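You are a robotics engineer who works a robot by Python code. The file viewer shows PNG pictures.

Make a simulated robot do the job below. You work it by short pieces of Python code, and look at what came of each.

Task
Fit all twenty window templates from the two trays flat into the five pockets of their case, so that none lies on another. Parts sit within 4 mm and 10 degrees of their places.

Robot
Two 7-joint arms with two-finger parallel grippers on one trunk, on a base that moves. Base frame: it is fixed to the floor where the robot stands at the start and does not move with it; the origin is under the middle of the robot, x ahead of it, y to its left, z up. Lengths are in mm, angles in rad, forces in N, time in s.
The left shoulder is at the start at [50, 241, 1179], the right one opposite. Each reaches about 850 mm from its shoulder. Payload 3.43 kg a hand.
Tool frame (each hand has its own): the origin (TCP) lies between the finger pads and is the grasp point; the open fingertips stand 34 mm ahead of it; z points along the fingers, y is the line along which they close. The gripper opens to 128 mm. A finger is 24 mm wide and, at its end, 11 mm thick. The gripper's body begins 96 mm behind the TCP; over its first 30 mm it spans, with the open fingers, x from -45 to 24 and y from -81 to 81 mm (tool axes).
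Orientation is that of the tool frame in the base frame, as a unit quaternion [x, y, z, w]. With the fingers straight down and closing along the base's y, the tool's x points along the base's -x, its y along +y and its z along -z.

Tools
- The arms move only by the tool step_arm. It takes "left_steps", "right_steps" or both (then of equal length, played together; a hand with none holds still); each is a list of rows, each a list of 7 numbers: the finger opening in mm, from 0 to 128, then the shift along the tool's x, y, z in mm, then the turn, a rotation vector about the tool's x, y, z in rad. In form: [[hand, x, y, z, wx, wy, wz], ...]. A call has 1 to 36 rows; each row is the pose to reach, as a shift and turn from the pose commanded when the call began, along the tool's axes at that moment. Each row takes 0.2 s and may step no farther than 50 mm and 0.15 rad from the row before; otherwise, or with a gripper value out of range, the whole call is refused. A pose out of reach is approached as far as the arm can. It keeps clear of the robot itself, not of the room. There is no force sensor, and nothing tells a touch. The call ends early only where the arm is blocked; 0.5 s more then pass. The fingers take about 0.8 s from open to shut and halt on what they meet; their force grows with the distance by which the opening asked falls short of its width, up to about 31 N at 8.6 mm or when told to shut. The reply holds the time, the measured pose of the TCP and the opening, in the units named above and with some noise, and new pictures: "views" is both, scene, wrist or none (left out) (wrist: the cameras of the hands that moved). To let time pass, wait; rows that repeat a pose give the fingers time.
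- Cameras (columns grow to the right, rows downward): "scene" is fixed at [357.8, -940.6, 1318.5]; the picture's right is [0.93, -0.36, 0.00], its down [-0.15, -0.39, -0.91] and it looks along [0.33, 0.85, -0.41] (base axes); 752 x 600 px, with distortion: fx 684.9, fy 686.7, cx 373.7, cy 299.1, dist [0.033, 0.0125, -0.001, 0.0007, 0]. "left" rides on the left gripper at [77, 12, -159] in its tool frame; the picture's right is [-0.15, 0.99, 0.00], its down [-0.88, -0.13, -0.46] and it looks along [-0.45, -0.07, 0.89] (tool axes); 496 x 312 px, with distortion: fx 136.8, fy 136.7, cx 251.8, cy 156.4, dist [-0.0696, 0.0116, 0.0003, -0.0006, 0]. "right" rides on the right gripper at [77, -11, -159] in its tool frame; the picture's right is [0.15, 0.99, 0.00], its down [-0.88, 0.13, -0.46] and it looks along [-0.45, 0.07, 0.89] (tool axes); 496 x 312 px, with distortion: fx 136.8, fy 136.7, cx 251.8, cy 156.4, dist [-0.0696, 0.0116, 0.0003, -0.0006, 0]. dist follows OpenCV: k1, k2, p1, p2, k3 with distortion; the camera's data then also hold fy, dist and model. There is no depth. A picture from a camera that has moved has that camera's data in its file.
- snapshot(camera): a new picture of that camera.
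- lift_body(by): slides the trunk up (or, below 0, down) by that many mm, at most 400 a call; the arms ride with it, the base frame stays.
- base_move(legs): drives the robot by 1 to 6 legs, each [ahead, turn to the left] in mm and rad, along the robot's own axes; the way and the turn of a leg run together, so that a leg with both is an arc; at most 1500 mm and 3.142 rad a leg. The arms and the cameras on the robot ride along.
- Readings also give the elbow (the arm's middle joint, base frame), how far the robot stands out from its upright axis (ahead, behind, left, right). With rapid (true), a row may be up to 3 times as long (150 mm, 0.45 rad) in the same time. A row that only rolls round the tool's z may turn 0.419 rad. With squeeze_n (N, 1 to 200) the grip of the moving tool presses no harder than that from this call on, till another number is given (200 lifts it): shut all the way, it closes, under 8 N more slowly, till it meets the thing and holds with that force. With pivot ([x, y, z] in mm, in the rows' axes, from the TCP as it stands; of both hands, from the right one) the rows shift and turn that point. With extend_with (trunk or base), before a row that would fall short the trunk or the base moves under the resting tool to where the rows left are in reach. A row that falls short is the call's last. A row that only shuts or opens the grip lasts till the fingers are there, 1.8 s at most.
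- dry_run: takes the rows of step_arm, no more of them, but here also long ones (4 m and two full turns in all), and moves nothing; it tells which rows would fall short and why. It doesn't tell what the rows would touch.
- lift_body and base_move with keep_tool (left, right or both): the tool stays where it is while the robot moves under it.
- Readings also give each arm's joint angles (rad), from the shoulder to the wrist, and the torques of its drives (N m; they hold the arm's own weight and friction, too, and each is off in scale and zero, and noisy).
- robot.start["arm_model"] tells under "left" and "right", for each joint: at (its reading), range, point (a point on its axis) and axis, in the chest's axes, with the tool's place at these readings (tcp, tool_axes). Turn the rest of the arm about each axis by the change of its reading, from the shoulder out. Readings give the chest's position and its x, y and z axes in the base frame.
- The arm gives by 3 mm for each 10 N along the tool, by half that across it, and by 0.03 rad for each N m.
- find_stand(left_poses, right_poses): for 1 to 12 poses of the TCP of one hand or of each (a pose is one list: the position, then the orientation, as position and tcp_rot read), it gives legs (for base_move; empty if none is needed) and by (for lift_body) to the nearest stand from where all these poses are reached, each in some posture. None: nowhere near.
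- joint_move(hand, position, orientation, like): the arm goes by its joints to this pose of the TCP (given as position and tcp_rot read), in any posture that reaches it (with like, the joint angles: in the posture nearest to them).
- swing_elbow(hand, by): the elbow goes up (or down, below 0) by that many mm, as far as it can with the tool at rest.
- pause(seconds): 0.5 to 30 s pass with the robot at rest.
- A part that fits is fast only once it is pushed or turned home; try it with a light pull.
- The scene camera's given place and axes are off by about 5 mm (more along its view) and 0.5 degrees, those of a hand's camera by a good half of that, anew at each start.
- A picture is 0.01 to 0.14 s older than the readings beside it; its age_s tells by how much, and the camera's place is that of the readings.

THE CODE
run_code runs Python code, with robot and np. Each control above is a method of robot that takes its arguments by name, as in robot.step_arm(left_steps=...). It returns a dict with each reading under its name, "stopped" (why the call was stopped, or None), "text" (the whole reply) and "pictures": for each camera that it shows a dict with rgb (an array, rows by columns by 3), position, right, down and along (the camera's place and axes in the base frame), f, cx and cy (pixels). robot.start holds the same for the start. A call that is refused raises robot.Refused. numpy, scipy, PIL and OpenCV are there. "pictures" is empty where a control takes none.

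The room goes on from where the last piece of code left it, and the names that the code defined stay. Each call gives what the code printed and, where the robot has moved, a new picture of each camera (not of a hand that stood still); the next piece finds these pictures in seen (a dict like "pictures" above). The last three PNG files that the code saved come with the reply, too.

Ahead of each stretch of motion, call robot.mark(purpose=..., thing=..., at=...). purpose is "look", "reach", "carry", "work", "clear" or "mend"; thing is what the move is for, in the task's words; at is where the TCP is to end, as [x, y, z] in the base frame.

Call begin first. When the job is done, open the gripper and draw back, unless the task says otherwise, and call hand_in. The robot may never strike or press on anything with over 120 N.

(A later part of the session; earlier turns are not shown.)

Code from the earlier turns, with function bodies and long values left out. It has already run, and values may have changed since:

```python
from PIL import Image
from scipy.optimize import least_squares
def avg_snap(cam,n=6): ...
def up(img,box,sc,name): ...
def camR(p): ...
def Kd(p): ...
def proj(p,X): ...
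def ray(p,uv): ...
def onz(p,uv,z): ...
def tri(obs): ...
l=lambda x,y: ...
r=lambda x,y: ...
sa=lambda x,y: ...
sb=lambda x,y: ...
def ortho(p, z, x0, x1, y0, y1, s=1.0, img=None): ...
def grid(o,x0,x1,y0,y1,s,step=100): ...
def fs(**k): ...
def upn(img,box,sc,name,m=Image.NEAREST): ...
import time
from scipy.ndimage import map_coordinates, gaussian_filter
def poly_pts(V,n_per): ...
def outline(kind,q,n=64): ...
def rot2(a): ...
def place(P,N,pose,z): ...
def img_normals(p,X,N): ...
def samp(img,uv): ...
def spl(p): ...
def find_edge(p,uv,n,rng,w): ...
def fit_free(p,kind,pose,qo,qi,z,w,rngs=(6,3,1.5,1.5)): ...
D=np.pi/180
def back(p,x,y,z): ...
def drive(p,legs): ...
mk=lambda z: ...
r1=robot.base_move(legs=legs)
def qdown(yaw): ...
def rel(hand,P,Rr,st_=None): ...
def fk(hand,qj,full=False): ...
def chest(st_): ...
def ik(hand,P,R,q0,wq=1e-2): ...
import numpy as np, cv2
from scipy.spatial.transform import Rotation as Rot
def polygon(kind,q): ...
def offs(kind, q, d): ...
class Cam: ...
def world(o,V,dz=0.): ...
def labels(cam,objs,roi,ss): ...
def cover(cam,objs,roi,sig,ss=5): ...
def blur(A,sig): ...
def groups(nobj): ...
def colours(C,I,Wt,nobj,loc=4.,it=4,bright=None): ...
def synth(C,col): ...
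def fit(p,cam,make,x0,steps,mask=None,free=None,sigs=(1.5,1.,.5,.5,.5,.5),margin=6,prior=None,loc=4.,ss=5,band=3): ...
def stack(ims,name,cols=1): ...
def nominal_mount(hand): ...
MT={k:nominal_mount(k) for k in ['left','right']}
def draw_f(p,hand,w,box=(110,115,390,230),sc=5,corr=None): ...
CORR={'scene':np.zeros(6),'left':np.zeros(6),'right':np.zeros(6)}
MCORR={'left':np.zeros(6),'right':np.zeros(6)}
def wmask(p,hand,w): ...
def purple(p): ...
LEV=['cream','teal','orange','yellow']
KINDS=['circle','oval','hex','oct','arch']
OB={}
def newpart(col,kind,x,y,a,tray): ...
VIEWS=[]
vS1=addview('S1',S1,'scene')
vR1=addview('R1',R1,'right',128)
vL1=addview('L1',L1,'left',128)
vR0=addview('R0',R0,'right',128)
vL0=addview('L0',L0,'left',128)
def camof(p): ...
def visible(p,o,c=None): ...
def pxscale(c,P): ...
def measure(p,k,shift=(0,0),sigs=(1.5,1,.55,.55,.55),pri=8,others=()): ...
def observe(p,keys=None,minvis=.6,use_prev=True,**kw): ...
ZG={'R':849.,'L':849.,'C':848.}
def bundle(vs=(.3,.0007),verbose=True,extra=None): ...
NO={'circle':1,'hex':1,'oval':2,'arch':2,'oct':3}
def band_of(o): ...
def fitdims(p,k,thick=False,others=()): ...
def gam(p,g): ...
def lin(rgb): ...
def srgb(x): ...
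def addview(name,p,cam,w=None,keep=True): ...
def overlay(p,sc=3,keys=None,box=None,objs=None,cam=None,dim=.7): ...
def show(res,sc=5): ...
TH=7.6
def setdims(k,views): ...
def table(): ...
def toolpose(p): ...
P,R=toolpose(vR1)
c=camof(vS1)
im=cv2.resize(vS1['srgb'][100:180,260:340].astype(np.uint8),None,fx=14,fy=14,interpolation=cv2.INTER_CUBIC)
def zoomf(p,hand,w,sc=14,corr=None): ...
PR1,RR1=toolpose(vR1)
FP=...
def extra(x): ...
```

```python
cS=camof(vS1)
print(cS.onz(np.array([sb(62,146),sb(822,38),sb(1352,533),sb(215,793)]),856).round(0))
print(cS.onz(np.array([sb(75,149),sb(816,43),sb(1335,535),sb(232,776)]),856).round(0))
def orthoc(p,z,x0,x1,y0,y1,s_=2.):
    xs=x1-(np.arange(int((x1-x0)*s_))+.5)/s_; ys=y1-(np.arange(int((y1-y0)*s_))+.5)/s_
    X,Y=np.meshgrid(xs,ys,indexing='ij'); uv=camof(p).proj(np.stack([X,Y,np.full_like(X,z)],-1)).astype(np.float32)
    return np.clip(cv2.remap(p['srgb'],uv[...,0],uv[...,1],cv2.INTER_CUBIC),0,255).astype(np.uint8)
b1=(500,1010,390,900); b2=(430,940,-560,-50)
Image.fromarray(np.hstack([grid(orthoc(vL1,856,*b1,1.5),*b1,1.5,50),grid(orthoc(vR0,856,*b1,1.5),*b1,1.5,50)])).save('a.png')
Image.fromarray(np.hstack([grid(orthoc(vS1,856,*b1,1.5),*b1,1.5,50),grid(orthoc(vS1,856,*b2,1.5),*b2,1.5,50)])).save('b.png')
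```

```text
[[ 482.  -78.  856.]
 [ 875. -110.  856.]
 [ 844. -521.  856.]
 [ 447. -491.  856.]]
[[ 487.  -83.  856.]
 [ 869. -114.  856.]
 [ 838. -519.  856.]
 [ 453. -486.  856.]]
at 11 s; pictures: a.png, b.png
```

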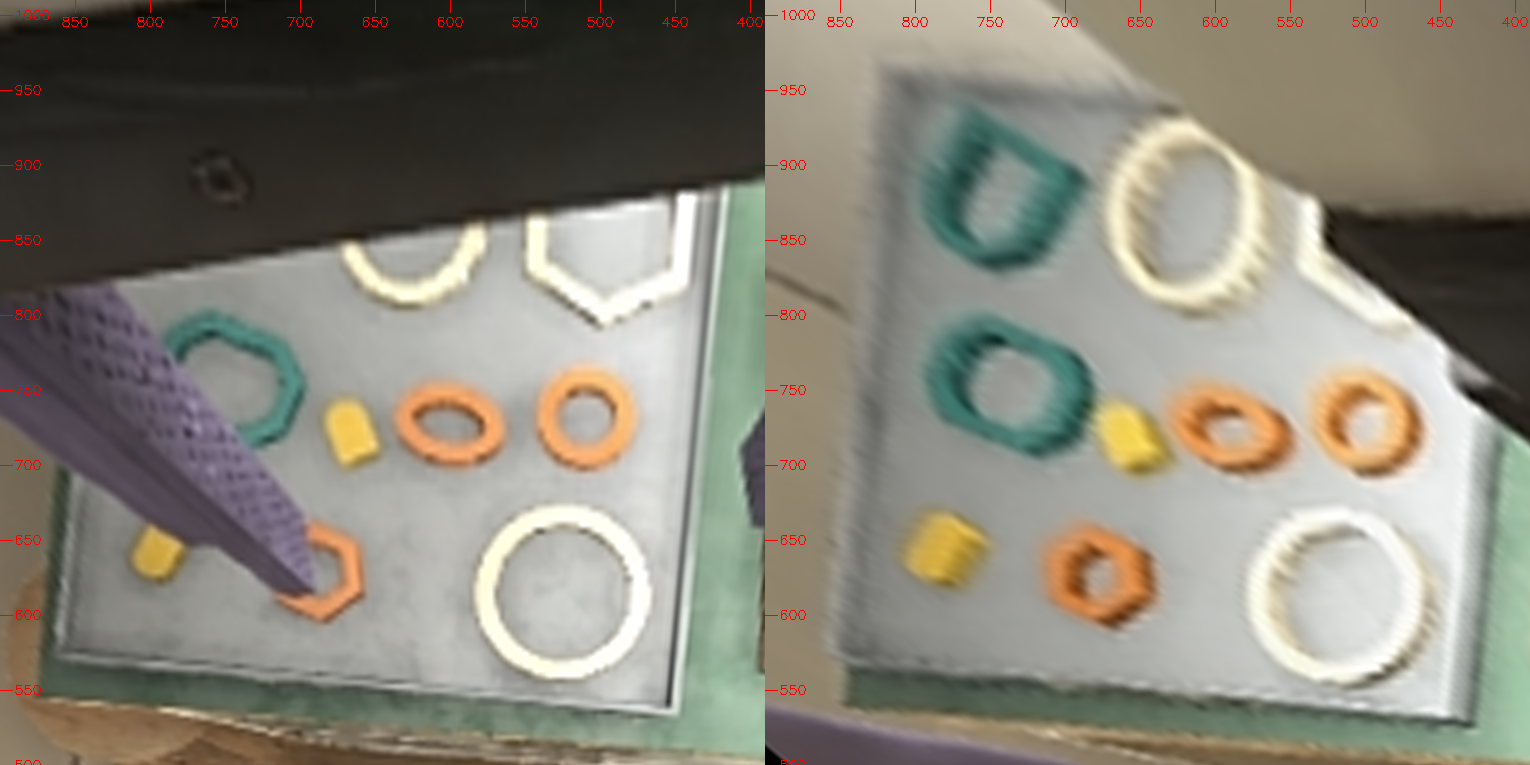

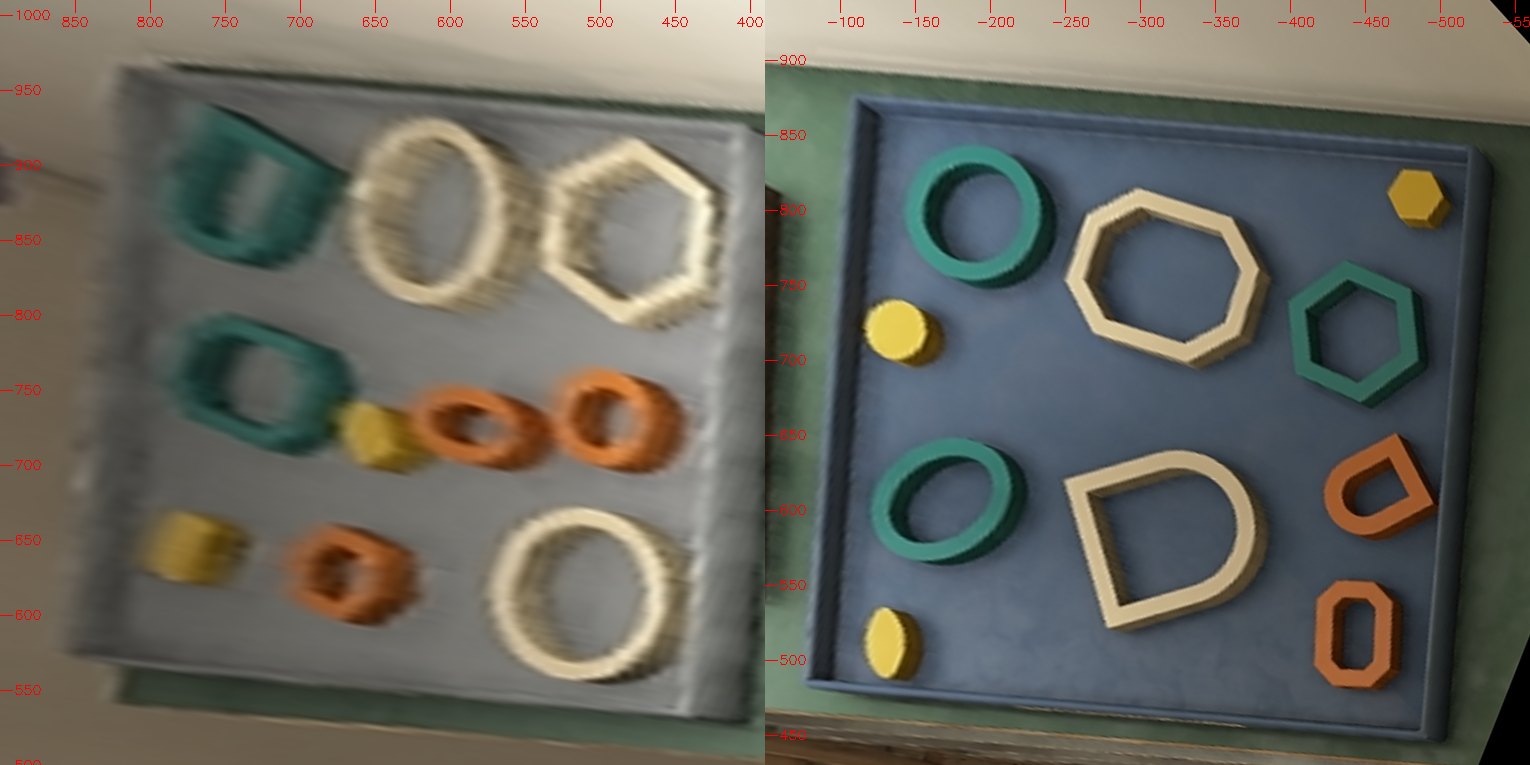

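```python
def rect_from(c,a,hx,hy): return np.array([[hx,-hy],[hx,hy],[-hx,hy],[-hx,-hy]])@rot2(a).T+c
TRAY={'R':dict(kind='rect',p=np.array([662,-300,856.]),a=-4.4*D,out=[197.5,207],inn=[192.5,202],t=13.),
      'L':dict(kind='rect',p=np.array([749.5,636.8,856.]),a=-4.9*D,out=[197.5,207],inn=[192.5,202],t=13.)}
def dense(V,step=1.):
    out=[]
    for i in range(len(V)):
        a,b=V[i],V[(i+1)%len(V)]; n=max(1,int(np.linalg.norm(b-a)/step)); out.append(a+(b-a)*(np.arange(n)/n)[:,None])
    return np.vstack(out)
def room(k,psi,off,present):
    """free distance behind each pad (for a 26 mm wide strip) and half width; off = grip point along the hand's facing direction"""
    o=OB[k]; f=np.array([np.cos(psi),np.sin(psi)]); c=np.array([-np.sin(psi),np.cos(psi)]); g=o['p'][:2]+off*f
    own=dense(world(o,polygon(o['kind'],o['out']))[:,:2],.5)-g; m=np.abs(own@f)<12; hi,lo=(own@c)[m].max(),(own@c)[m].min()
    obs=[dense(world(OB[j],polygon(OB[j]['kind'],OB[j]['out']))[:,:2]) for j in present if j!=k and OB[j]['grp']==o['grp']]
    T=TRAY[o['grp']]; obs.append(dense(world(T,polygon('rect',T['inn']))[:,:2])); P=np.vstack(obs)-g
    m=np.abs(P@f)<13.5; y=(P@c)[m]
    return hi-lo,min(y[y>0].min()-hi,99),min(lo-y[y<0].max(),99)
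ORDER=[('cream','arch'),('cream','oct'),
 ('cream','circle'),('cream','oval'),('cream','hex'),('teal','oct'),('teal','arch'),
 ('teal','oval'),('teal','circle'),('teal','hex'),('orange','oct'),('orange','arch'),
 ('orange','circle'),('orange','oval'),('orange','hex'),('yellow','arch'),('yellow','oct'),
 ('yellow','oval'),('yellow','circle'),('yellow','hex')]
wrap=lambda a:(a+np.pi)%(2*np.pi)-np.pi
for i,k in enumerate(ORDER):
    o=OB[k]; kind=o['kind']
    c={'circle':np.arange(-90,90,22.5)*D,'hex':o['a']+np.array([-60,0,60])*D}.get(kind,o['a']+np.array([0,90])*D)
    print(k,o['p'][:2].round(),[(int(round(wrap(2*a)/2/D)),[round(float(v),1) for v in room(k,a,0,ORDER[i:])]) for a in c])
```

```text
('cream', 'arch') [ 588. -315.] [(-74, [103.2, 73.7, 71.2]), (16, [115.5, 99.0, 48.4])]
('cream', 'oct') [ 759. -311.] [(73, [101.0, 99.0, 43.9]), (-17, [121.4, 25.2, 27.8])]
('cream', 'circle') [616. 524.] [(-90, [115.5, 28.0, 10.4]), (-68, [115.4, 47.7, 13.4]), (-45, [115.5, 53.8, 33.5]), (-22, [115.4, 99.0, 20.0]), (0, [115.5, 76.6, 19.5]), (22, [115.4, 66.1, 23.3]), (45, [115.5, 21.5, 47.9]), (68, [115.4, 10.4, 30.0])]
('cream', 'oval') [873. 625.] [(-5, [101.3, 33.6, 29.5]), (85, [122.6, 59.6, 7.4])]
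('cream', 'hex') [860. 492.] [(-66, [107.6, 19.3, 60.1]), (-6, [107.6, 99.0, 13.0]), (54, [107.6, 87.6, 20.2])]
('teal', 'oct') [759. 749.] [(68, [77.1, 56.9, 83.3]), (-22, [96.3, 23.9, 40.8])]
('teal', 'arch') [886. 758.] [(-30, [79.6, 99.0, 30.6]), (60, [91.1, 22.4, 89.0])]
('teal', 'oval') [ 609. -162.] [(-60, [75.7, 65.2, 99.0]), (30, [97.9, 25.7, 99.0])]
('teal', 'circle') [ 801. -184.] [(-90, [89.8, 17.2, 99.0]), (-68, [89.7, 19.0, 99.0]), (-45, [89.8, 36.0, 99.0]), (-22, [89.7, 30.6, 99.0]), (0, [89.8, 30.2, 99.0]), (22, [89.7, 33.4, 68.2]), (45, [89.8, 28.9, 26.5]), (68, [89.7, 28.7, 17.1])]
('teal', 'hex') [ 722. -439.] [(-54, [82.4, 99.0, 48.8]), (6, [82.4, 99.0, 25.8]), (66, [82.4, 99.0, 41.2])]
('orange', 'oct') [ 519. -439.] [(-2, [49.9, 99.0, 27.0]), (88, [69.8, 24.7, 32.0])]
('orange', 'arch') [ 614. -452.] [(-62, [52.7, 41.4, 99.0]), (28, [64.8, 15.0, 99.0])]
('orange', 'circle') [734. 508.] [(-90, [65.5, 99.0, 99.0]), (-68, [65.4, 99.0, 99.0]), (-45, [65.5, 99.0, 51.1]), (-22, [65.4, 44.6, 39.6]), (0, [65.5, 23.2, 39.2]), (22, [65.4, 22.9, 42.6]), (45, [65.5, 99.0, 64.2]), (68, [65.4, 99.0, 99.0])]
('orange', 'oval') [730. 600.] [(78, [50.8, 99.0, 99.0]), (-12, [72.4, 99.0, 15.5])]
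('orange', 'hex') [630. 688.] [(-55, [57.9, 99.0, 50.2]), (5, [57.9, 66.4, 99.0]), (65, [57.9, 40.4, 45.8])]
('yellow', 'arch') [725. 667.] [(21, [27.0, 99.0, 99.0]), (-69, [38.6, 99.0, 99.0])]
('yellow', 'oct') [648. 792.] [(-30, [25.9, 42.9, 99.0]), (60, [45.0, 57.9, 99.0])]
('yellow', 'oval') [ 513. -125.] [(2, [25.3, 25.1, 99.0]), (-88, [47.2, 5.3, 99.0])]
('yellow', 'circle') [ 722. -133.] [(-90, [39.3, 99.0, 99.0]), (-68, [39.3, 21.7, 99.0]), (-45, [39.3, 9.2, 99.0]), (-22, [39.3, 8.0, 99.0]), (0, [39.3, 9.8, 99.0]), (22, [39.3, 8.0, 99.0]), (45, [39.3, 11.7, 99.0]), (68, [39.3, 37.6, 99.0])]
('yellow', 'hex') [ 813. -481.] [(-34, [31.9, 17.9, 15.2]), (26, [31.9, 99.0, 15.5]), (86, [31.9, 99.0, 12.0])]
at 11 s; pictures: none, as the robot has not moved
```

```python
def Rtool(psi,tilt=0.): return Rot.from_euler('z',psi)*Rot.from_euler('y',-tilt)*Rot.from_quat([0,1,0,0])
def tcp_for(tip,psi,tilt=0.): return np.array(tip,float)-Rtool(psi,tilt).apply([0,0,34.])
CMD={}
def setcmd(hand,P,R,w):
    R=R if isinstance(R,Rot) else Rot.from_matrix(R)
    f=R.apply([0,1.,0]); psi=np.arctan2(-f[0],f[1]); z=R.apply([0,0,1.]); tilt=np.arctan2(z[:2]@[np.cos(psi),np.sin(psi)],-z[2])
    CMD[hand]=dict(P=np.array(P,float),R=R,psi=psi,tilt=tilt,w=w)
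setcmd('right',*toolpose(vR1),128); setcmd('left',*toolpose(vL1),128)
sm=lambda t:np.clip(t,0,1)**2*(3-2*np.clip(t,0,1))
def arc_path(hand,tip1,psi1,tilt1=0.,w1=None,ztop=None,up=10,down=10,via=None,wspan=(.15,.7),slow_end=.1):
    """fingertip path: straight up, an arch across, straight down. Returns rows as (w,P,R,psi,tilt)."""
    c=CMD[hand]; tip0=c['P']+c['R'].apply([0,0,34.]); tip1=np.array(tip1,float); w1=c['w'] if w1 is None else w1
    ztop=max(tip0[2]+up,tip1[2]+down) if ztop is None else ztop
    t=np.linspace(0,1,400)[:,None]; A=tip0+[0,0,up]; Bq=tip1+[0,0,down]
    za=max(A[2],A[2]+(ztop-A[2])*1.33) if up>0 else A[2]; zb=max(Bq[2],Bq[2]+(ztop-Bq[2])*1.33)
    hs=sm(t); zz=(1-t)**3*A[2]+3*t*(1-t)**2*za+3*t*t*(1-t)*zb+t**3*Bq[2]
    xy=A[:2]+(Bq-A)[:2]*hs
    if via is not None: xy=xy+4*hs*(1-hs)*np.array(via)
    mid=np.c_[xy,zz]; v=np.linspace(0,1,20)[:,None]
    T=np.vstack([tip0+(A-tip0)*v,mid,Bq+(tip1-Bq)*v]); u=np.r_[np.zeros(20),hs[:,0],np.ones(20)]
    psi=c['psi']+(psi1-c['psi'])*u; tl=c['tilt']+(tilt1-c['tilt'])*u
    da=np.hypot(np.diff(psi),np.diff(tl)); ds=np.maximum((np.linalg.norm(np.diff(T,axis=0),axis=1)+34*np.abs(np.diff(tl)))/47,da/.14)+1e-9; S_=np.r_[0,np.cumsum(ds)]
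    for n in range(2,60):
        i=np.arange(n); st_=np.minimum(1,np.minimum(.16+.27*i,slow_end+.2*(n-1-i)))
        if st_.sum()>=S_[-1]: break
    sv=np.cumsum(st_)/st_.sum()*S_[-1]; rows=[]; Rres=c['R']*Rtool(c['psi'],c['tilt']).inv()
    for s_ in sv:
        tp=np.array([np.interp(s_,S_,T[:,j]) for j in range(3)]); ps=np.interp(s_,S_,psi); ti=np.interp(s_,S_,tl); uu=np.interp(s_,S_,u)
        R=Rot.from_rotvec(Rres.as_rotvec()*(1-uu))*Rtool(ps,ti)
        w=c['w']+(w1-c['w'])*np.clip((uu-wspan[0])/(wspan[1]-wspan[0]),0,1)
        rows.append((w,tp-R.apply([0,0,34.]),R,ps,ti))
    return rows
def torows(hand,rows):
    c=CMD[hand]; out=[]; prev=np.zeros(3)
    for w,P,R,_,_ in rows:
        rv=(c['R'].inv()*R).as_rotvec(); n=np.linalg.norm(rv)
        if n>1e-6 and np.linalg.norm(rv-prev)>1: rv=rv*(1-2*np.pi/n)
        prev=rv; out.append([float(np.clip(w,0,128))]+[float(v) for v in c['R'].inv().apply(P-c['P'])]+[float(v) for v in rv])
    return out
def dry(hand,rows): return robot.dry_run(**{hand+'_steps':torows(hand,rows)})['text']
LAST={}
def go(hand,rows,views='both',**kw):
    r_=robot.step_arm(**{hand+'_steps':torows(hand,rows)},views=views,**kw); w,P,R,ps,ti=rows[-1]
    CMD[hand]=dict(P=P,R=R,psi=ps,tilt=ti,w=w); LAST['r']=r_
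    msg=f"t {r_['t']} rows {len(rows)} w {r_[hand+'_width']} stopped {r_['stopped']}"
    if hand in r_['pictures']:
        Pm,Rm=toolpose(dict(r_['pictures'][hand],cam=hand))
        msg+=f" | tcp {Pm.round(1)} err {(Pm-P).round(2)} rot err {((Rot.from_matrix(Rm)*R.inv()).as_rotvec()*1e3).round(1)} read-cam {(r_[hand+'_position']-Pm).round(1)}"
    print(msg); print('  q',r_[hand+'_joint angles'],'elbow',r_[hand+'_elbow'],'chest',r_['chest position'])
    if r_['stopped'] or 'short' in r_['text']: print(r_['text'])
    return r_
k=('cream','arch'); o=OB[k]; psi=o['a']; g=o['p'][:2]+rot2(o['a'])@[-7,0]
rows=arc_path('right',[*g,o['p'][2]+15],psi,w1=116,up=0,down=15,ztop=950)
print(len(rows),dry('right',rows)); print(np.round([r_[1] for r_ in rows]))
```

```text
17 every row is in reach
[[ 653.  185. 1087.]
 [ 650.  166. 1084.]
 [ 646.  136. 1079.]
 [ 641.   95. 1071.]
 [ 635.   52. 1062.]
 [ 629.   10. 1052.]
 [ 623.  -33. 1043.]
 [ 618.  -75. 1032.]
 [ 612. -117. 1020.]
 [ 606. -159. 1008.]
 [ 601. -200.  993.]
 [ 595. -241.  977.]
 [ 590. -275.  958.]
 [ 587. -299.  939.]
 [ 586. -308.  920.]
 [ 586. -309.  906.]
 [ 586. -309.  902.]]
at 11 s; pictures: scene
```

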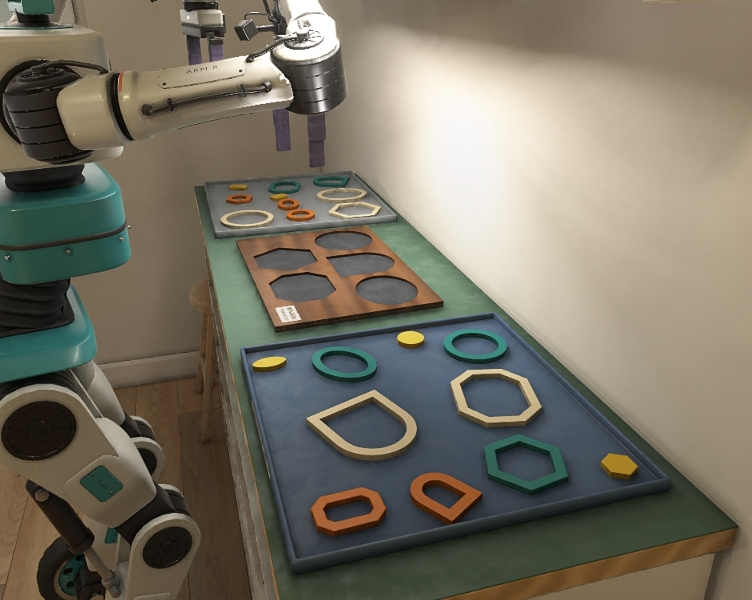

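```python
robot.mark(purpose='reach',thing='cream arch window template',at=[float(v) for v in rows[-1][1]])
r2=go('right',rows)
def snap(cam,name,n=3,keep=True,w=None):
    ps=[robot.snapshot(camera=cam)['pictures'][cam] for i in range(n)]
    p=dict(ps[-1]); p['rgb']=np.mean([q_['rgb'].astype(np.float32) for q_ in ps],0)
    if w is None and cam!='scene': w=LAST['r'][cam+'_width']
    return addview(name,p,cam,w,keep)
vR2=snap('right','R2'); vS2=snap('scene','S2',keep=False)
print(r2['pictures']['right']['position'],vR2['position'],vR2['age_s'])
Image.fromarray(overlay(vR2,3)).save('a.png')
```

```text
t 14.6 rows 17 w 116.2 stopped None | tcp [ 583.2 -305.2  900.8] err [-2.69  3.35 -1.18] rot err [ 1.9 -4.2  3.7] read-cam [ 0.1 -1.2 -0.6]
  q [1.623, 1.829, -1.744, 1.803, -1.611, 1.452, -1.728] elbow [284.2, -323.1, 1171.9] chest [213.6, 215.3, 1179.3]
[ 549.9 -234.8 1059.8] [ 549.9 -234.8 1059.8] 0.105
at 15 s; pictures: scene, right, a.png
```

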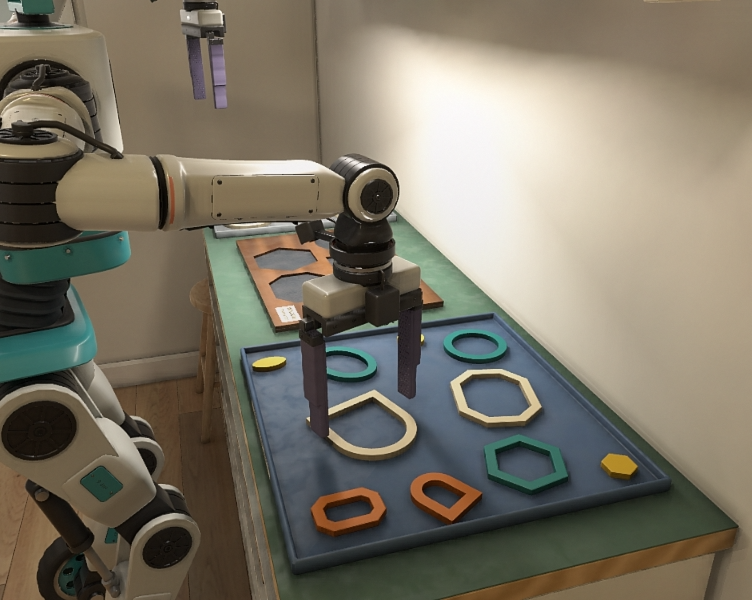

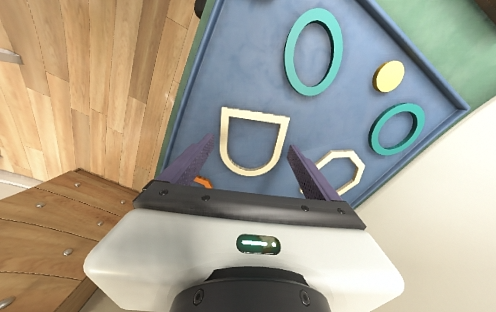

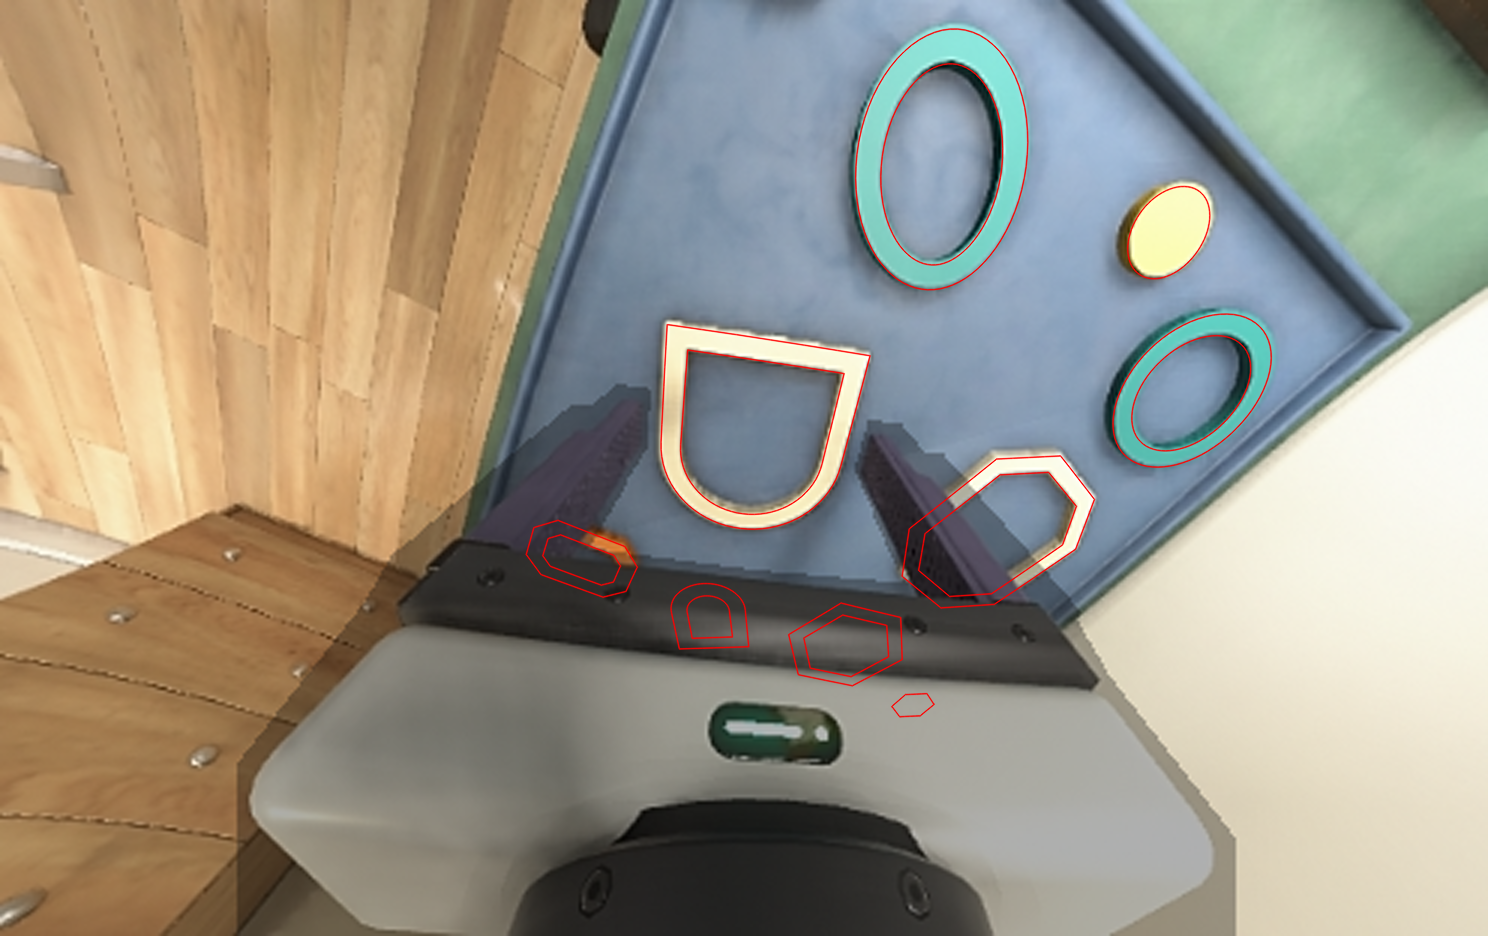

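```python
observe(vR2,minvis=.7); bundle(extra=extra); print([ (p['name'],p['adj'].round(4)) for p in VIEWS if 'adj' in p])
def scene_fingers(vS,P,R,w,sc=14,half=(22,30),th=11):
    c=camof(vS); out=[]
    for sg in (-1,1):
        u0=np.round(c.proj(P+R@[0,sg*(w/2+4),26])).astype(int)-half
        im=cv2.resize(np.clip(vS['srgb'][u0[1]:u0[1]+2*half[1],u0[0]:u0[0]+2*half[0]]*1.5,0,255).astype(np.uint8),None,fx=sc,fy=sc,interpolation=cv2.INTER_CUBIC)
        for x in (-12,12):
            for y in (0,th):
                for z in (34,29,24,14,4,-6):
                    u=(c.proj(P+R@[x,sg*(w/2+y),z])-u0+.5)*sc-.5; cv2.circle(im,(int(round(u[0])),int(round(u[1]))),2,(255,0,0) if y==0 else (0,255,255),-1)
        out.append(im); print(sg,u0)
    return np.hstack(out)
PR2,RR2=toolpose(vR2)
Image.fromarray(scene_fingers(vS2,PR2,RR2,116.2)).save('a.png')
Image.fromarray(zoomf(vR2,'right',116.2)).save('b.png')
```

```text
scene [-3.82 -3.89 -7.68] [-3.6 -2.5  5.8] sd [1.19 0.57 1.1 ] [0.5 1.  0.6]
left [ 1.44  2.83 -0.28] [ 1.1  4.6 -2. ] sd [0.83 0.76 0.6 ] [1.1 0.7 1. ]
right [ 3.23 -0.77 -4.72] [-2.3 -3.5  1.3] sd [0.55 0.5  0.44] [1.  0.7 1. ]
{'R': np.float64(853.06), 'L': np.float64(852.67), 'C': np.float64(852.08)} [0.55 0.56 0.55] cost 31.0 n 114
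S1 25 med px 0.05 []
R1 18 med px 0.08 []
L1 14 med px 0.07 []
R0 12 med px 0.06 []
L0 8 med px 0.09 []
R2 4 med px 0.09 []
[('R1', array([ 0.1544, -0.002 , -0.1142, -0.    ,  0.0005, -0.0003])), ('L1', array([-0.256 , -0.0085,  0.253 ,  0.0002, -0.0002,  0.0002])), ('R0', array([-0.2158,  0.0698, -0.0758, -0.    , -0.0001,  0.0001])), ('L0', array([ 0.2704,  0.0368, -0.2546, -0.0002,  0.0003, -0.0002])), ('R2', array([ 0.0938, -0.0755,  0.1634,  0.    , -0.0005,  0.0002]))]
-1 [296 395]
1 [381 358]
right -1 [187 123]
right 1 [268 134]
at 15 s; pictures: a.png, b.png
```

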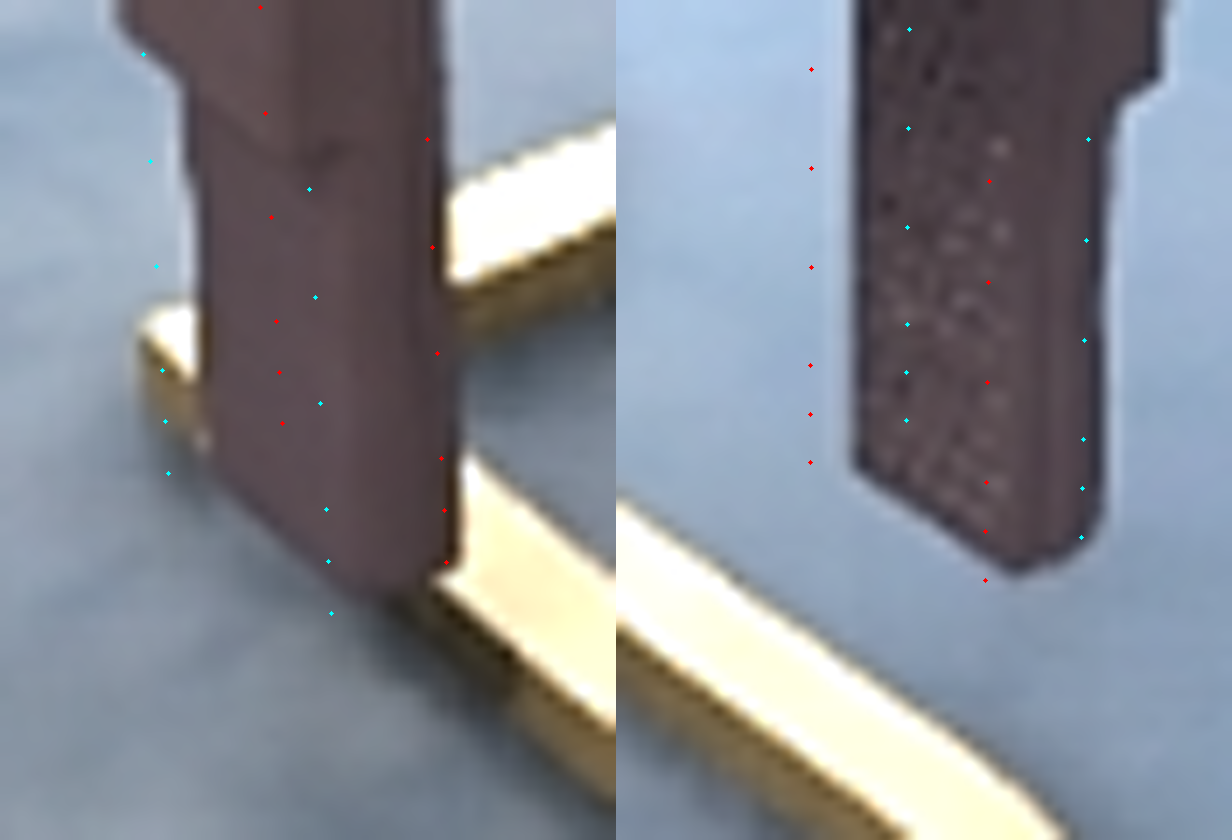

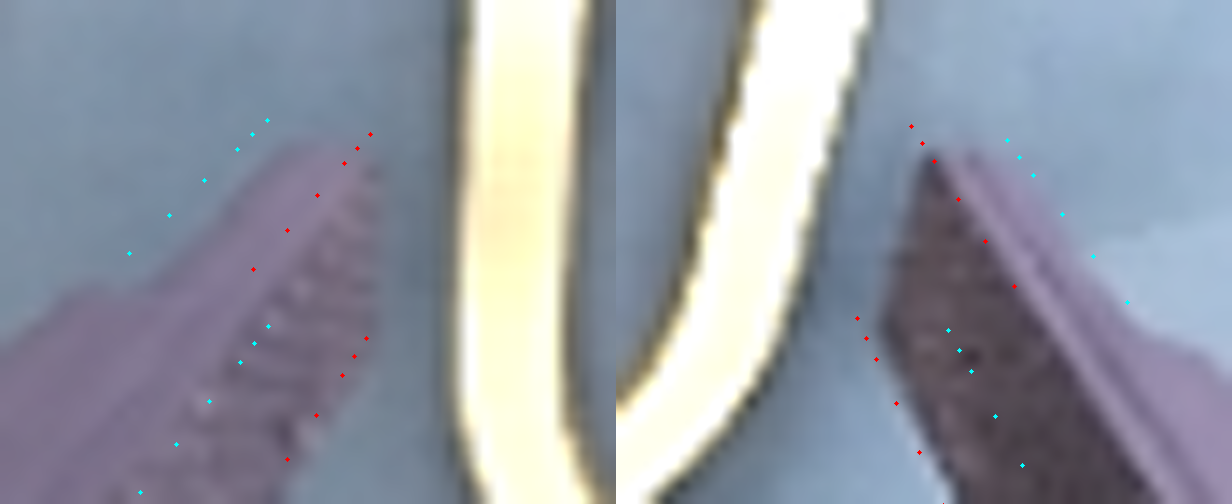

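```python
def tip_edges(p,hand,w):
    """sub-pixel points on the pads' tip edges (silhouette), as (sg, uv)"""
    c=Cam(MT[hand],CORR[hand]); out=[]; I=p['rgb']
    for sg in (-1,1):
        X=np.array([[x,sg*w/2,34] for x in np.linspace(-6,6,9)]); uv=c.proj(X); t=uv[-1]-uv[0]; t/=np.linalg.norm(t); n=np.array([t[1],-t[0]])
        if n@(c.proj(np.array([0,0,34.]))-uv[4])<0: n=-n
        s_=np.arange(-5,5.01,.1); q_=uv[:,None]+s_[None,:,None]*n
        pr=np.stack([map_coordinates(I[...,j],[q_[...,1],q_[...,0]],order=3) for j in range(3)],-1).mean(0).mean(-1)
        g=pr[10:]-pr[:-10]; i=np.abs(g[15:-15]).argmax()+15+5
        lo,hi=pr[i-18:i-12].mean(),pr[i+13:i+19].mean(); fr=np.clip((pr[i-12:i+13]-lo)/(hi-lo),-.3,1.3)
        d=s_[i+12]+.05-fr.sum()*.1
        out.append((sg,uv[4]+d*n,n,round(hi-lo)))
    return out
for p,hd_,w in [(vR0,'right',128.),(vR1,'right',128.),(vR2,'right',116.2),(vL0,'left',128.1),(vL1,'left',128.1)]:
    e=tip_edges(p,hd_,w); print(p['name'],[(a,b.round(2),d) for a,b,_,d in e],np.linalg.norm(e[0][1]-e[1][1]).round(2))
zp=lambda u0,x,y:np.array(u0)+(np.array([x,y])+.5)/14-.5
# (camera view, wrist view, sg, w, x, extra y, uv, sigma, direction or None)
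FO=[(vS1,vR1,1,128,0,0,np.array([260+341.5/14-.5,100+711.5/14-.5]),.3,None),(vS1,vR1,-1,128,0,8.5,np.array([260+810.5/14-.5,100+935.5/14-.5]),.5,None),
    (vS2,vR2,1,116.2,0,0,zp((381,358),932-616,523),.25,None),(vS2,vR2,-1,116.2,-11,0,zp((296,395),462,570),.4,None),
    (vR2,vR2,-1,116.2,0,0,zp((187,123),381.5,241.5),.4,None),(vR2,vR2,1,116.2,0,0,zp((268,134),286.5,236.5),.4,None),
    (vR0,vR0,-1,128,0,0,zp((183,123),377.5,241.5),.4,None),(vR0,vR0,1,128,0,0,zp((272,135),283,235),.4,None),
    (vL1,vL1,-1,128.1,0,0,zp((184,133),358,235),.4,None),(vL1,vL1,1,128.1,0,0,zp((274,120),893-616,255),.4,None)]
for p,hd_,w in [(vR0,'right',128.),(vR2,'right',116.2),(vL1,'left',128.1)]:
    for sg,uv,n,ct in tip_edges(p,hd_,w):
        if abs(ct)>15: FO.append((p,p,sg,w,0,0,uv,.12,n))
NU={'delta':.5}
def bundle(vs=(1.,.002),verbose=True,views=None):
    VV=views or VIEWS
    keys=[k for k in OB if any(k in p['obs'] for p in VV)]; cams=['scene','left','right']; gs=['R','L','C']
    wv=[p for p in VV if p['cam']!='scene' and p['obs']]; wi={id(p):i for i,p in enumerate(wv)}
    x0=np.r_[np.concatenate([CORR[c] for c in cams]),[ZG[g] for g in gs],NU['delta'],np.concatenate([OB[k]['p'][:2] for k in keys]),np.concatenate([p.get('adj',np.zeros(6)) for p in wv])]
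    ki={k:i for i,k in enumerate(keys)}; n0=22+2*len(keys); pre=[]
    for p in VV:
        ks=[k for k in p['obs'] if k in ki]
        if ks: pre.append((p,ks,np.array([ki[k] for k in ks]),np.array([p['obs'][k]['uv'] for k in ks]),np.array([p['obs'][k]['Li'] for k in ks])))
    gi=np.array([gs.index(OB[k]['grp']) for k in keys]); dzs=np.array([OB[k].get('dz',0) for k in keys])
    def f(x,det=False):
        P=np.c_[x[22:n0].reshape(-1,2),x[18:21][gi]+dzs]; r=[]; dd={}; cc={}
        def cam_(p):
            if id(p) not in cc:
                j=cams.index(p['cam']); i=wi.get(id(p)); cc[id(p)]=Cam(p,x[6*j:6*j+6]+(x[n0+6*i:n0+6*i+6] if i is not None else 0))
            return cc[id(p)]
        for p,ks,ii,uv,Li in pre:
            e=cam_(p).proj(P[ii])-uv; r.append(np.einsum('nij,nj->ni',Li,e).ravel()); dd[p['name']]=dict(zip(ks,e))
        mt={c:Cam(MT[c],x[6*j:6*j+6]) for j,c in enumerate(cams) if j}; fr=[]
        for v,p,sg,w,fx,fy,uv,sd_,n in FO:
            m=mt[p['cam']]; X=np.array([fx,sg*(w/2+x[21]+fy),34.])
            if v is p: e=m.proj(X)-uv
            else: c=cam_(p); e=cam_(v).proj(c.C+c.R.T@(m.R@(X-m.C)))-uv
            fr.append(e/sd_ if n is None else [e@n/sd_])
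        if det: return dd,np.concatenate(fr)
        r=np.concatenate(r+fr); r=np.sign(r)*np.sqrt(2*4*(np.sqrt(1+r*r/4)-1))
        return np.concatenate([r,x[:6]/[5,5,8,.009,.009,.009],x[6:12]/[3,3,4,.005,.005,.005],x[12:18]/[3,3,4,.005,.005,.005],x[n0:]/np.tile([vs[0]]*3+[vs[1]]*3,len(wv)),[(x[18]-x[19])/.3,(x[21]-.3)/1]])
    o=least_squares(f,x0,x_scale='jac',xtol=1e-9,ftol=1e-6); x=o.x; sd=np.sqrt(np.diag(np.linalg.inv(o.jac.T@o.jac)))
    for j,c in enumerate(cams): CORR[c]=x[6*j:6*j+6].copy()
    for j,g in enumerate(gs): ZG[g]=x[18+j]
    NU['delta']=x[21]; MCORR['left']=CORR['left']; MCORR['right']=CORR['right']
    for i,p in enumerate(wv): p['adj']=x[n0+6*i:n0+6*i+6].copy()
    for k,ob in OB.items():
        ob['p']=np.r_[x[22+2*ki[k]:24+2*ki[k]] if k in ki else ob['p'][:2],ZG[ob['grp']]+ob.get('dz',0)]
        aa=[(p['obs'][k]['a'],p['obs'][k]['sa']) for p in VV if k in p['obs']]
        if aa and ob['kind']!='circle': aa=np.array(aa); ob['a']=np.average(aa[:,0],weights=aa[:,1]**-2)
    dd,fr=f(x,True)
    if verbose:
        for j,c in enumerate(cams): print(c,CORR[c][:3].round(2),(CORR[c][3:]*1e3).round(1),'sd',sd[6*j:6*j+3].round(2),(sd[6*j+3:6*j+6]*1e3).round(1))
        print({g:round(float(v),2) for g,v in ZG.items()},sd[18:21].round(2),'delta',x[21].round(2),sd[21].round(2),'cost',round(o.cost,1),'n',len(o.fun)-len(x)); print('fingers',fr.round(1))
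        for p in VV[-(verbose if verbose is not True else 99):]:
            if p['name'] not in dd: continue
            d=dd[p['name']]; e=np.array(list(d.values())); print(p['name'],len(e),'med px',np.median(np.linalg.norm(e,axis=1)).round(2),(p.get('adj',np.zeros(6))*[1,1,1,1e3,1e3,1e3]).round(1),[(k,v.round(1).tolist()) for k,v in d.items() if np.linalg.norm(v)>.5])
    return dd
def camof(p): return Cam(p,CORR[p['cam']]+p.get('adj',0))
def truetool(p):
    c=camof(p); m=Cam(MT[p['cam']],CORR[p['cam']]); Rt_=c.R.T@m.R; return c.C-Rt_@m.C,Rt_
for it in range(2):
    bundle(verbose=it==1)
    if it==0:
        for p in VIEWS: observe(p,minvis=.7,sigs=(1,.55,.55,.55))
print(truetool(vR2)[0],toolpose(vR2)[0])
```

```text
R0 [(-1, array([209.51, 139.08]), 43), (1, array([291.71, 150.49]), 163)] 82.98
R1 [(-1, array([209.62, 139.08]), 10), (1, array([291.77, 150.51]), 42)] 82.94
R2 [(-1, array([215.65, 139.64]), -3), (1, array([287.94, 149.92]), 23)] 73.02
L0 [(-1, array([208.86, 148.17]), 182), (1, array([292.85, 136.84]), 17)] 84.75
L1 [(-1, array([208.95, 148.14]), 84), (1, array([293.85, 136.82]), 12)] 85.65
scene [-4.93 -4.04 -7.29] [-3.6 -3.1  5.7] sd [1.54 0.79 1.89] [0.5 1.3 0.8]
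left [ 0.52  1.46 -0.23] [ 2.   3.6 -2.2] sd [0.42 0.53 0.92] [1.7 1.5 1.7]
right [ 1.85 -1.83 -5.72] [-1.8 -4.   0.7] sd [0.31 0.44 0.47] [1.6 1.3 1.5]
{'R': 853.88, 'L': 853.65, 'C': 852.78} [0.63 0.66 0.63] delta 0.87 0.17 cost 27.2 n 134
fingers [ 0.2 -0.8  0.   0.1 -0.4  0.5 -1.  -0.4 -1.1  1.3 -0.1 -0.   0.1  0.  -0.6 -1.   0.4 -0.4  0.   0.2  0.3  0.7 -1.2 -0. ]
S1 25 med px 0.04 [0. 0. 0. 0. 0. 0.] []
R1 18 med px 0.06 [ 1.2 -0.9 -0.1 -0.1  0.9 -0.1] []
L1 14 med px 0.06 [-1.1  0.   0.6  0.6 -0.3 -0.1] []
R0 12 med px 0.05 [0.2 0.4 0.2 0.7 1.1 0.4] []
L0 8 med px 0.06 [ 0.6  0.5 -0.8 -0.5  0.3 -0.5] []
R2 4 med px 0.07 [ 0.2  0.6  0.5 -1.2 -1.2  0.3] []
[ 583.56719254 -306.05303153  900.690289  ] [ 583.19667225 -305.17845841  900.80171633]
at 15 s; pictures: none, as the robot has not moved
```

```python
def line_rows(hand,P1,R1,fr,w=None,xyfirst=False):
    c=CMD[hand]; rows=[]; dr=(R1*c['R'].inv()).as_rotvec(); d=np.array(P1)-c['P']
    for i,f in enumerate(fr):
        g=min(1,f*1.8) if xyfirst else f
        R=Rot.from_rotvec(dr*g)*c['R']; y=R.apply([0,1.,0]); psi=np.arctan2(-y[0],y[1]); psi=c['psi']+wrap(psi-c['psi'])
        z=R.apply([0,0,1.]); tilt=np.arctan2(z[:2]@[np.cos(psi),np.sin(psi)],-z[2])
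        rows.append((c['w'] if w is None else w,c['P']+d*[g,g,f],R,psi,tilt))
    return rows
def aim(hand,view,Pd,Rd):
    Pt,Rt_=truetool(view); c=CMD[hand]
    return np.array(Pd)+c['P']-Pt, c['R']*Rot.from_matrix(Rt_).inv()*Rd
DEPTH=4.3
o=OB[k]; g=o['p'][:2]+rot2(o['a'])@[-7,0]; print(o['p'],o['a']/D)
Pc,Rc=aim('right',vR2,tcp_for([*g,o['p'][2]-DEPTH],o['a']),Rtool(o['a']))
r3=go('right',line_rows('right',Pc,Rc,[.25,.6,.88,1],xyfirst=True))
vR3=snap('right','R3'); vS3=snap('scene','S3',keep=False); observe(vR3,minvis=.7); bundle(verbose=2)
P,R=truetool(vR3); print('true',P.round(2),'want',tcp_for([*g,o['p'][2]-DEPTH],o['a']).round(2))
Image.fromarray(scene_fingers(vS3,P,R,116.2+2*NU['delta'],th=8.5)).save('a.png')
```

```text
[ 585.91073437 -314.39200712  853.87713334] -73.97530323389576
t 15.6 rows 4 w 116.2 stopped None | tcp [ 585.4 -308.   884.7] err [-0.85  2.13 -0.18] rot err [ 5.6  0.7 -3.5] read-cam [-0.7 -1.  -0.7]
  q [1.599, 1.813, -1.775, 1.778, -1.609, 1.401, -1.726] elbow [288.6, -325.1, 1174.1] chest [213.7, 215.3, 1179.3]
scene [-4.39 -3.83 -7.71] [-3.6 -3.3  5.6] sd [1.34 0.72 1.64] [0.4 1.2 0.7]
left [ 0.5   1.47 -0.27] [ 2.   3.8 -2.4] sd [0.42 0.53 0.9 ] [1.7 1.5 1.7]
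right [ 1.75 -1.9  -5.81] [-2.2 -3.5  0.2] sd [0.29 0.43 0.44] [1.5 1.2 1.4]
{'R': 853.67, 'L': 853.45, 'C': 852.58} [0.56 0.6  0.56] delta 0.89 0.16 cost 28.7 n 142
fingers [ 0.2 -0.8 -0.1  0.1 -0.3  0.6 -1.  -0.5 -1.   1.2 -0.1 -0.   0.1 -0.  -0.6 -1.   0.4 -0.4  0.   0.2  0.4  0.7 -1.2 -0. ]
R2 4 med px 0.06 [ 0.4  0.8  0.9 -1.  -1.4  0.6] []
R3 4 med px 0.04 [-0.5 -0.3 -0.6 -0.7  0.7 -1.1] []
true [ 584.94 -307.74  885.16] want [ 583.98 -307.66  883.37]
-1 [299 407]
1 [385 370]
at 16 s; pictures: scene, right, a.png
```

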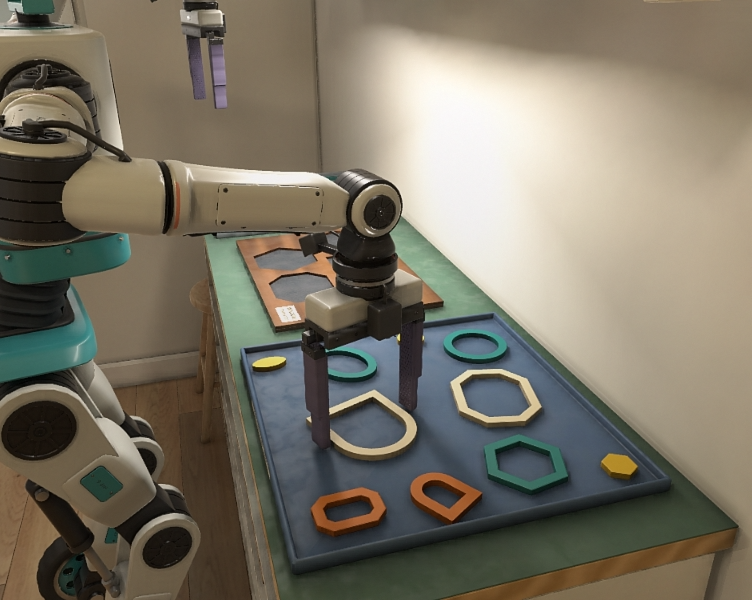

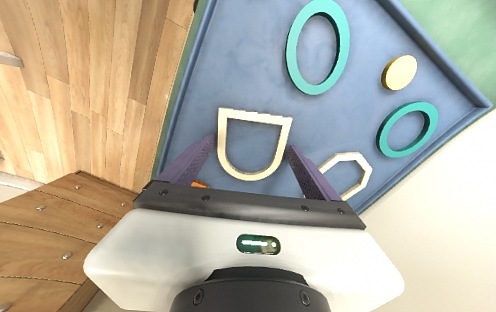

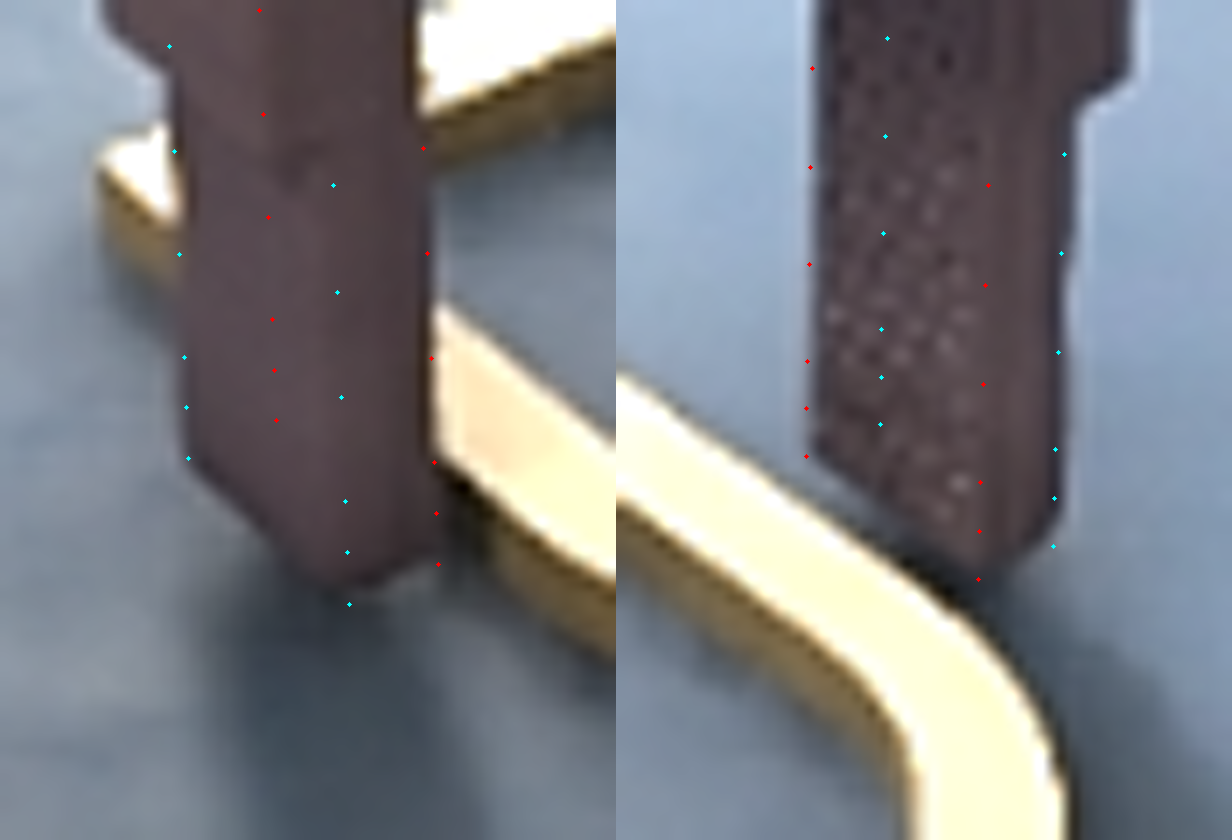

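```python
print(r3['pictures']['right']['position'],vR3['position'],seen['right']['position'],seen['right']['along'],vR3['along'])
for i in range(3):
    v=snap('right','t',n=1,keep=False); observe(v,minvis=.7,sigs=(1,.55,.55,.55))
    print(v['position'],v['along'],v['age_s'],{k_:(v['obs'][k_]['uv']-vR3['obs'][k_]['uv']).round(2).tolist() for k_ in v['obs'] if k_ in vR3['obs']})
    time.sleep(.3)
```

```text
[ 554.3 -237.8 1044.2] [ 554.3 -237.8 1044.2] [ 554.3 -237.8 1044.2] [ 0.1813 -0.4115 -0.8932] [ 0.1813 -0.4115 -0.8932]
[ 554.3 -237.8 1044.2] [ 0.1813 -0.4115 -0.8932] 0.117 {('teal', 'oval'): [0.01, -0.05], ('yellow', 'circle'): [-0.01, 0.02], ('teal', 'circle'): [0.03, -0.05], ('cream', 'arch'): [-0.02, 0.02]}
[ 554.3 -237.8 1044.2] [ 0.1813 -0.4115 -0.8932] 0.117 {('teal', 'oval'): [0.0, -0.05], ('yellow', 'circle'): [-0.01, 0.02], ('teal', 'circle'): [0.03, -0.05], ('cream', 'arch'): [-0.02, 0.03]}
[ 554.3 -237.8 1044.2] [ 0.1813 -0.4115 -0.8932] 0.117 {('teal', 'oval'): [0.0, -0.04], ('yellow', 'circle'): [-0.01, 0.02], ('teal', 'circle'): [0.03, -0.05], ('cream', 'arch'): [-0.02, 0.02]}
at 16 s; pictures: none, as the robot has not moved
```

```python
o=OB[k]; g=o['p'][:2]+rot2(o['a'])@[-7,0]; want=tcp_for([*g,o['p'][2]-DEPTH],o['a'])
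Pc,Rc=aim('right',vR3,want,Rtool(o['a']))
rows=line_rows('right',Pc,Rc,[1],w=110)+line_rows('right',Pc,Rc,[1],w=98)
r4=go('right',rows)
vR4=snap('right','R4'); vS4=snap('scene','S4',keep=False)
vR4['keys']=[j for j in OB if j!=k]; observe(vR4,minvis=.7); bundle(verbose=3)
P,R=truetool(vR4); print('true',P.round(2),'want',want.round(2),(Rot.from_matrix(R)*Rtool(o['a']).inv()).as_rotvec().round(4))
r_=measure(vR4,k); print(r_['x'],r_['x'][2]/D,o['p'],o['a']/D)
Image.fromarray(scene_fingers(vS4,P,R,r4['right_width']+2*NU['delta'],th=8.5)).save('a.png'); stack([show(r_,4)],'b.png')
```

```text
t 16.3 rows 2 w 103.3 stopped None | tcp [ 584.2 -310.1  882.6] err [-1.45  0.23 -0.53] rot err [-1.9 -1.5  1.5] read-cam [-0.5  0.   0.1]
  q [1.621, 1.819, -1.798, 1.787, -1.63, 1.398, -1.73] elbow [289.4, -323.1, 1170.0] chest [213.6, 215.3, 1179.3]
scene [-4.48 -3.64 -8.26] [-3.6 -3.2  5.7] sd [1.23 0.68 1.5 ] [0.4 1.1 0.7]
left [ 0.51  1.47 -0.37] [ 2.   3.7 -2.3] sd [0.42 0.53 0.89] [1.7 1.5 1.6]
right [ 1.73 -1.93 -5.92] [-2.4 -3.4  0.4] sd [0.29 0.42 0.42] [1.5 1.2 1.4]
{'R': 853.55, 'L': 853.34, 'C': 852.46} [0.53 0.57 0.53] delta 0.92 0.16 cost 29.5 n 148
fingers [ 0.2 -0.8 -0.1  0.1 -0.3  0.6 -1.  -0.5 -1.   1.3 -0.1 -0.   0.1 -0.  -0.6 -1.   0.4 -0.4  0.   0.2  0.4  0.7 -1.2 -0. ]
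R2 4 med px 0.05 [ 0.2  1.   1.1 -1.  -1.6  0.6] []
R3 4 med px 0.03 [-0.6 -0.2 -0.4 -0.7  0.5 -1.2] []
R4 3 med px 0.04 [ 0.5 -0.4 -0.6 -0.2  0.7  0.2] []
true [ 584.45 -309.38  882.89] want [ 584.26 -307.93  883.37] [-0.0069 -0.0025  0.0038]
[ 586.27081264 -315.59328954   -1.2906308 ] -73.94769796394483 [ 586.09391044 -314.95516318  853.54973568] -73.97610280445677
-1 [304 408]
1 [381 374]
at 16 s; pictures: scene, right, a.png, b.png
```

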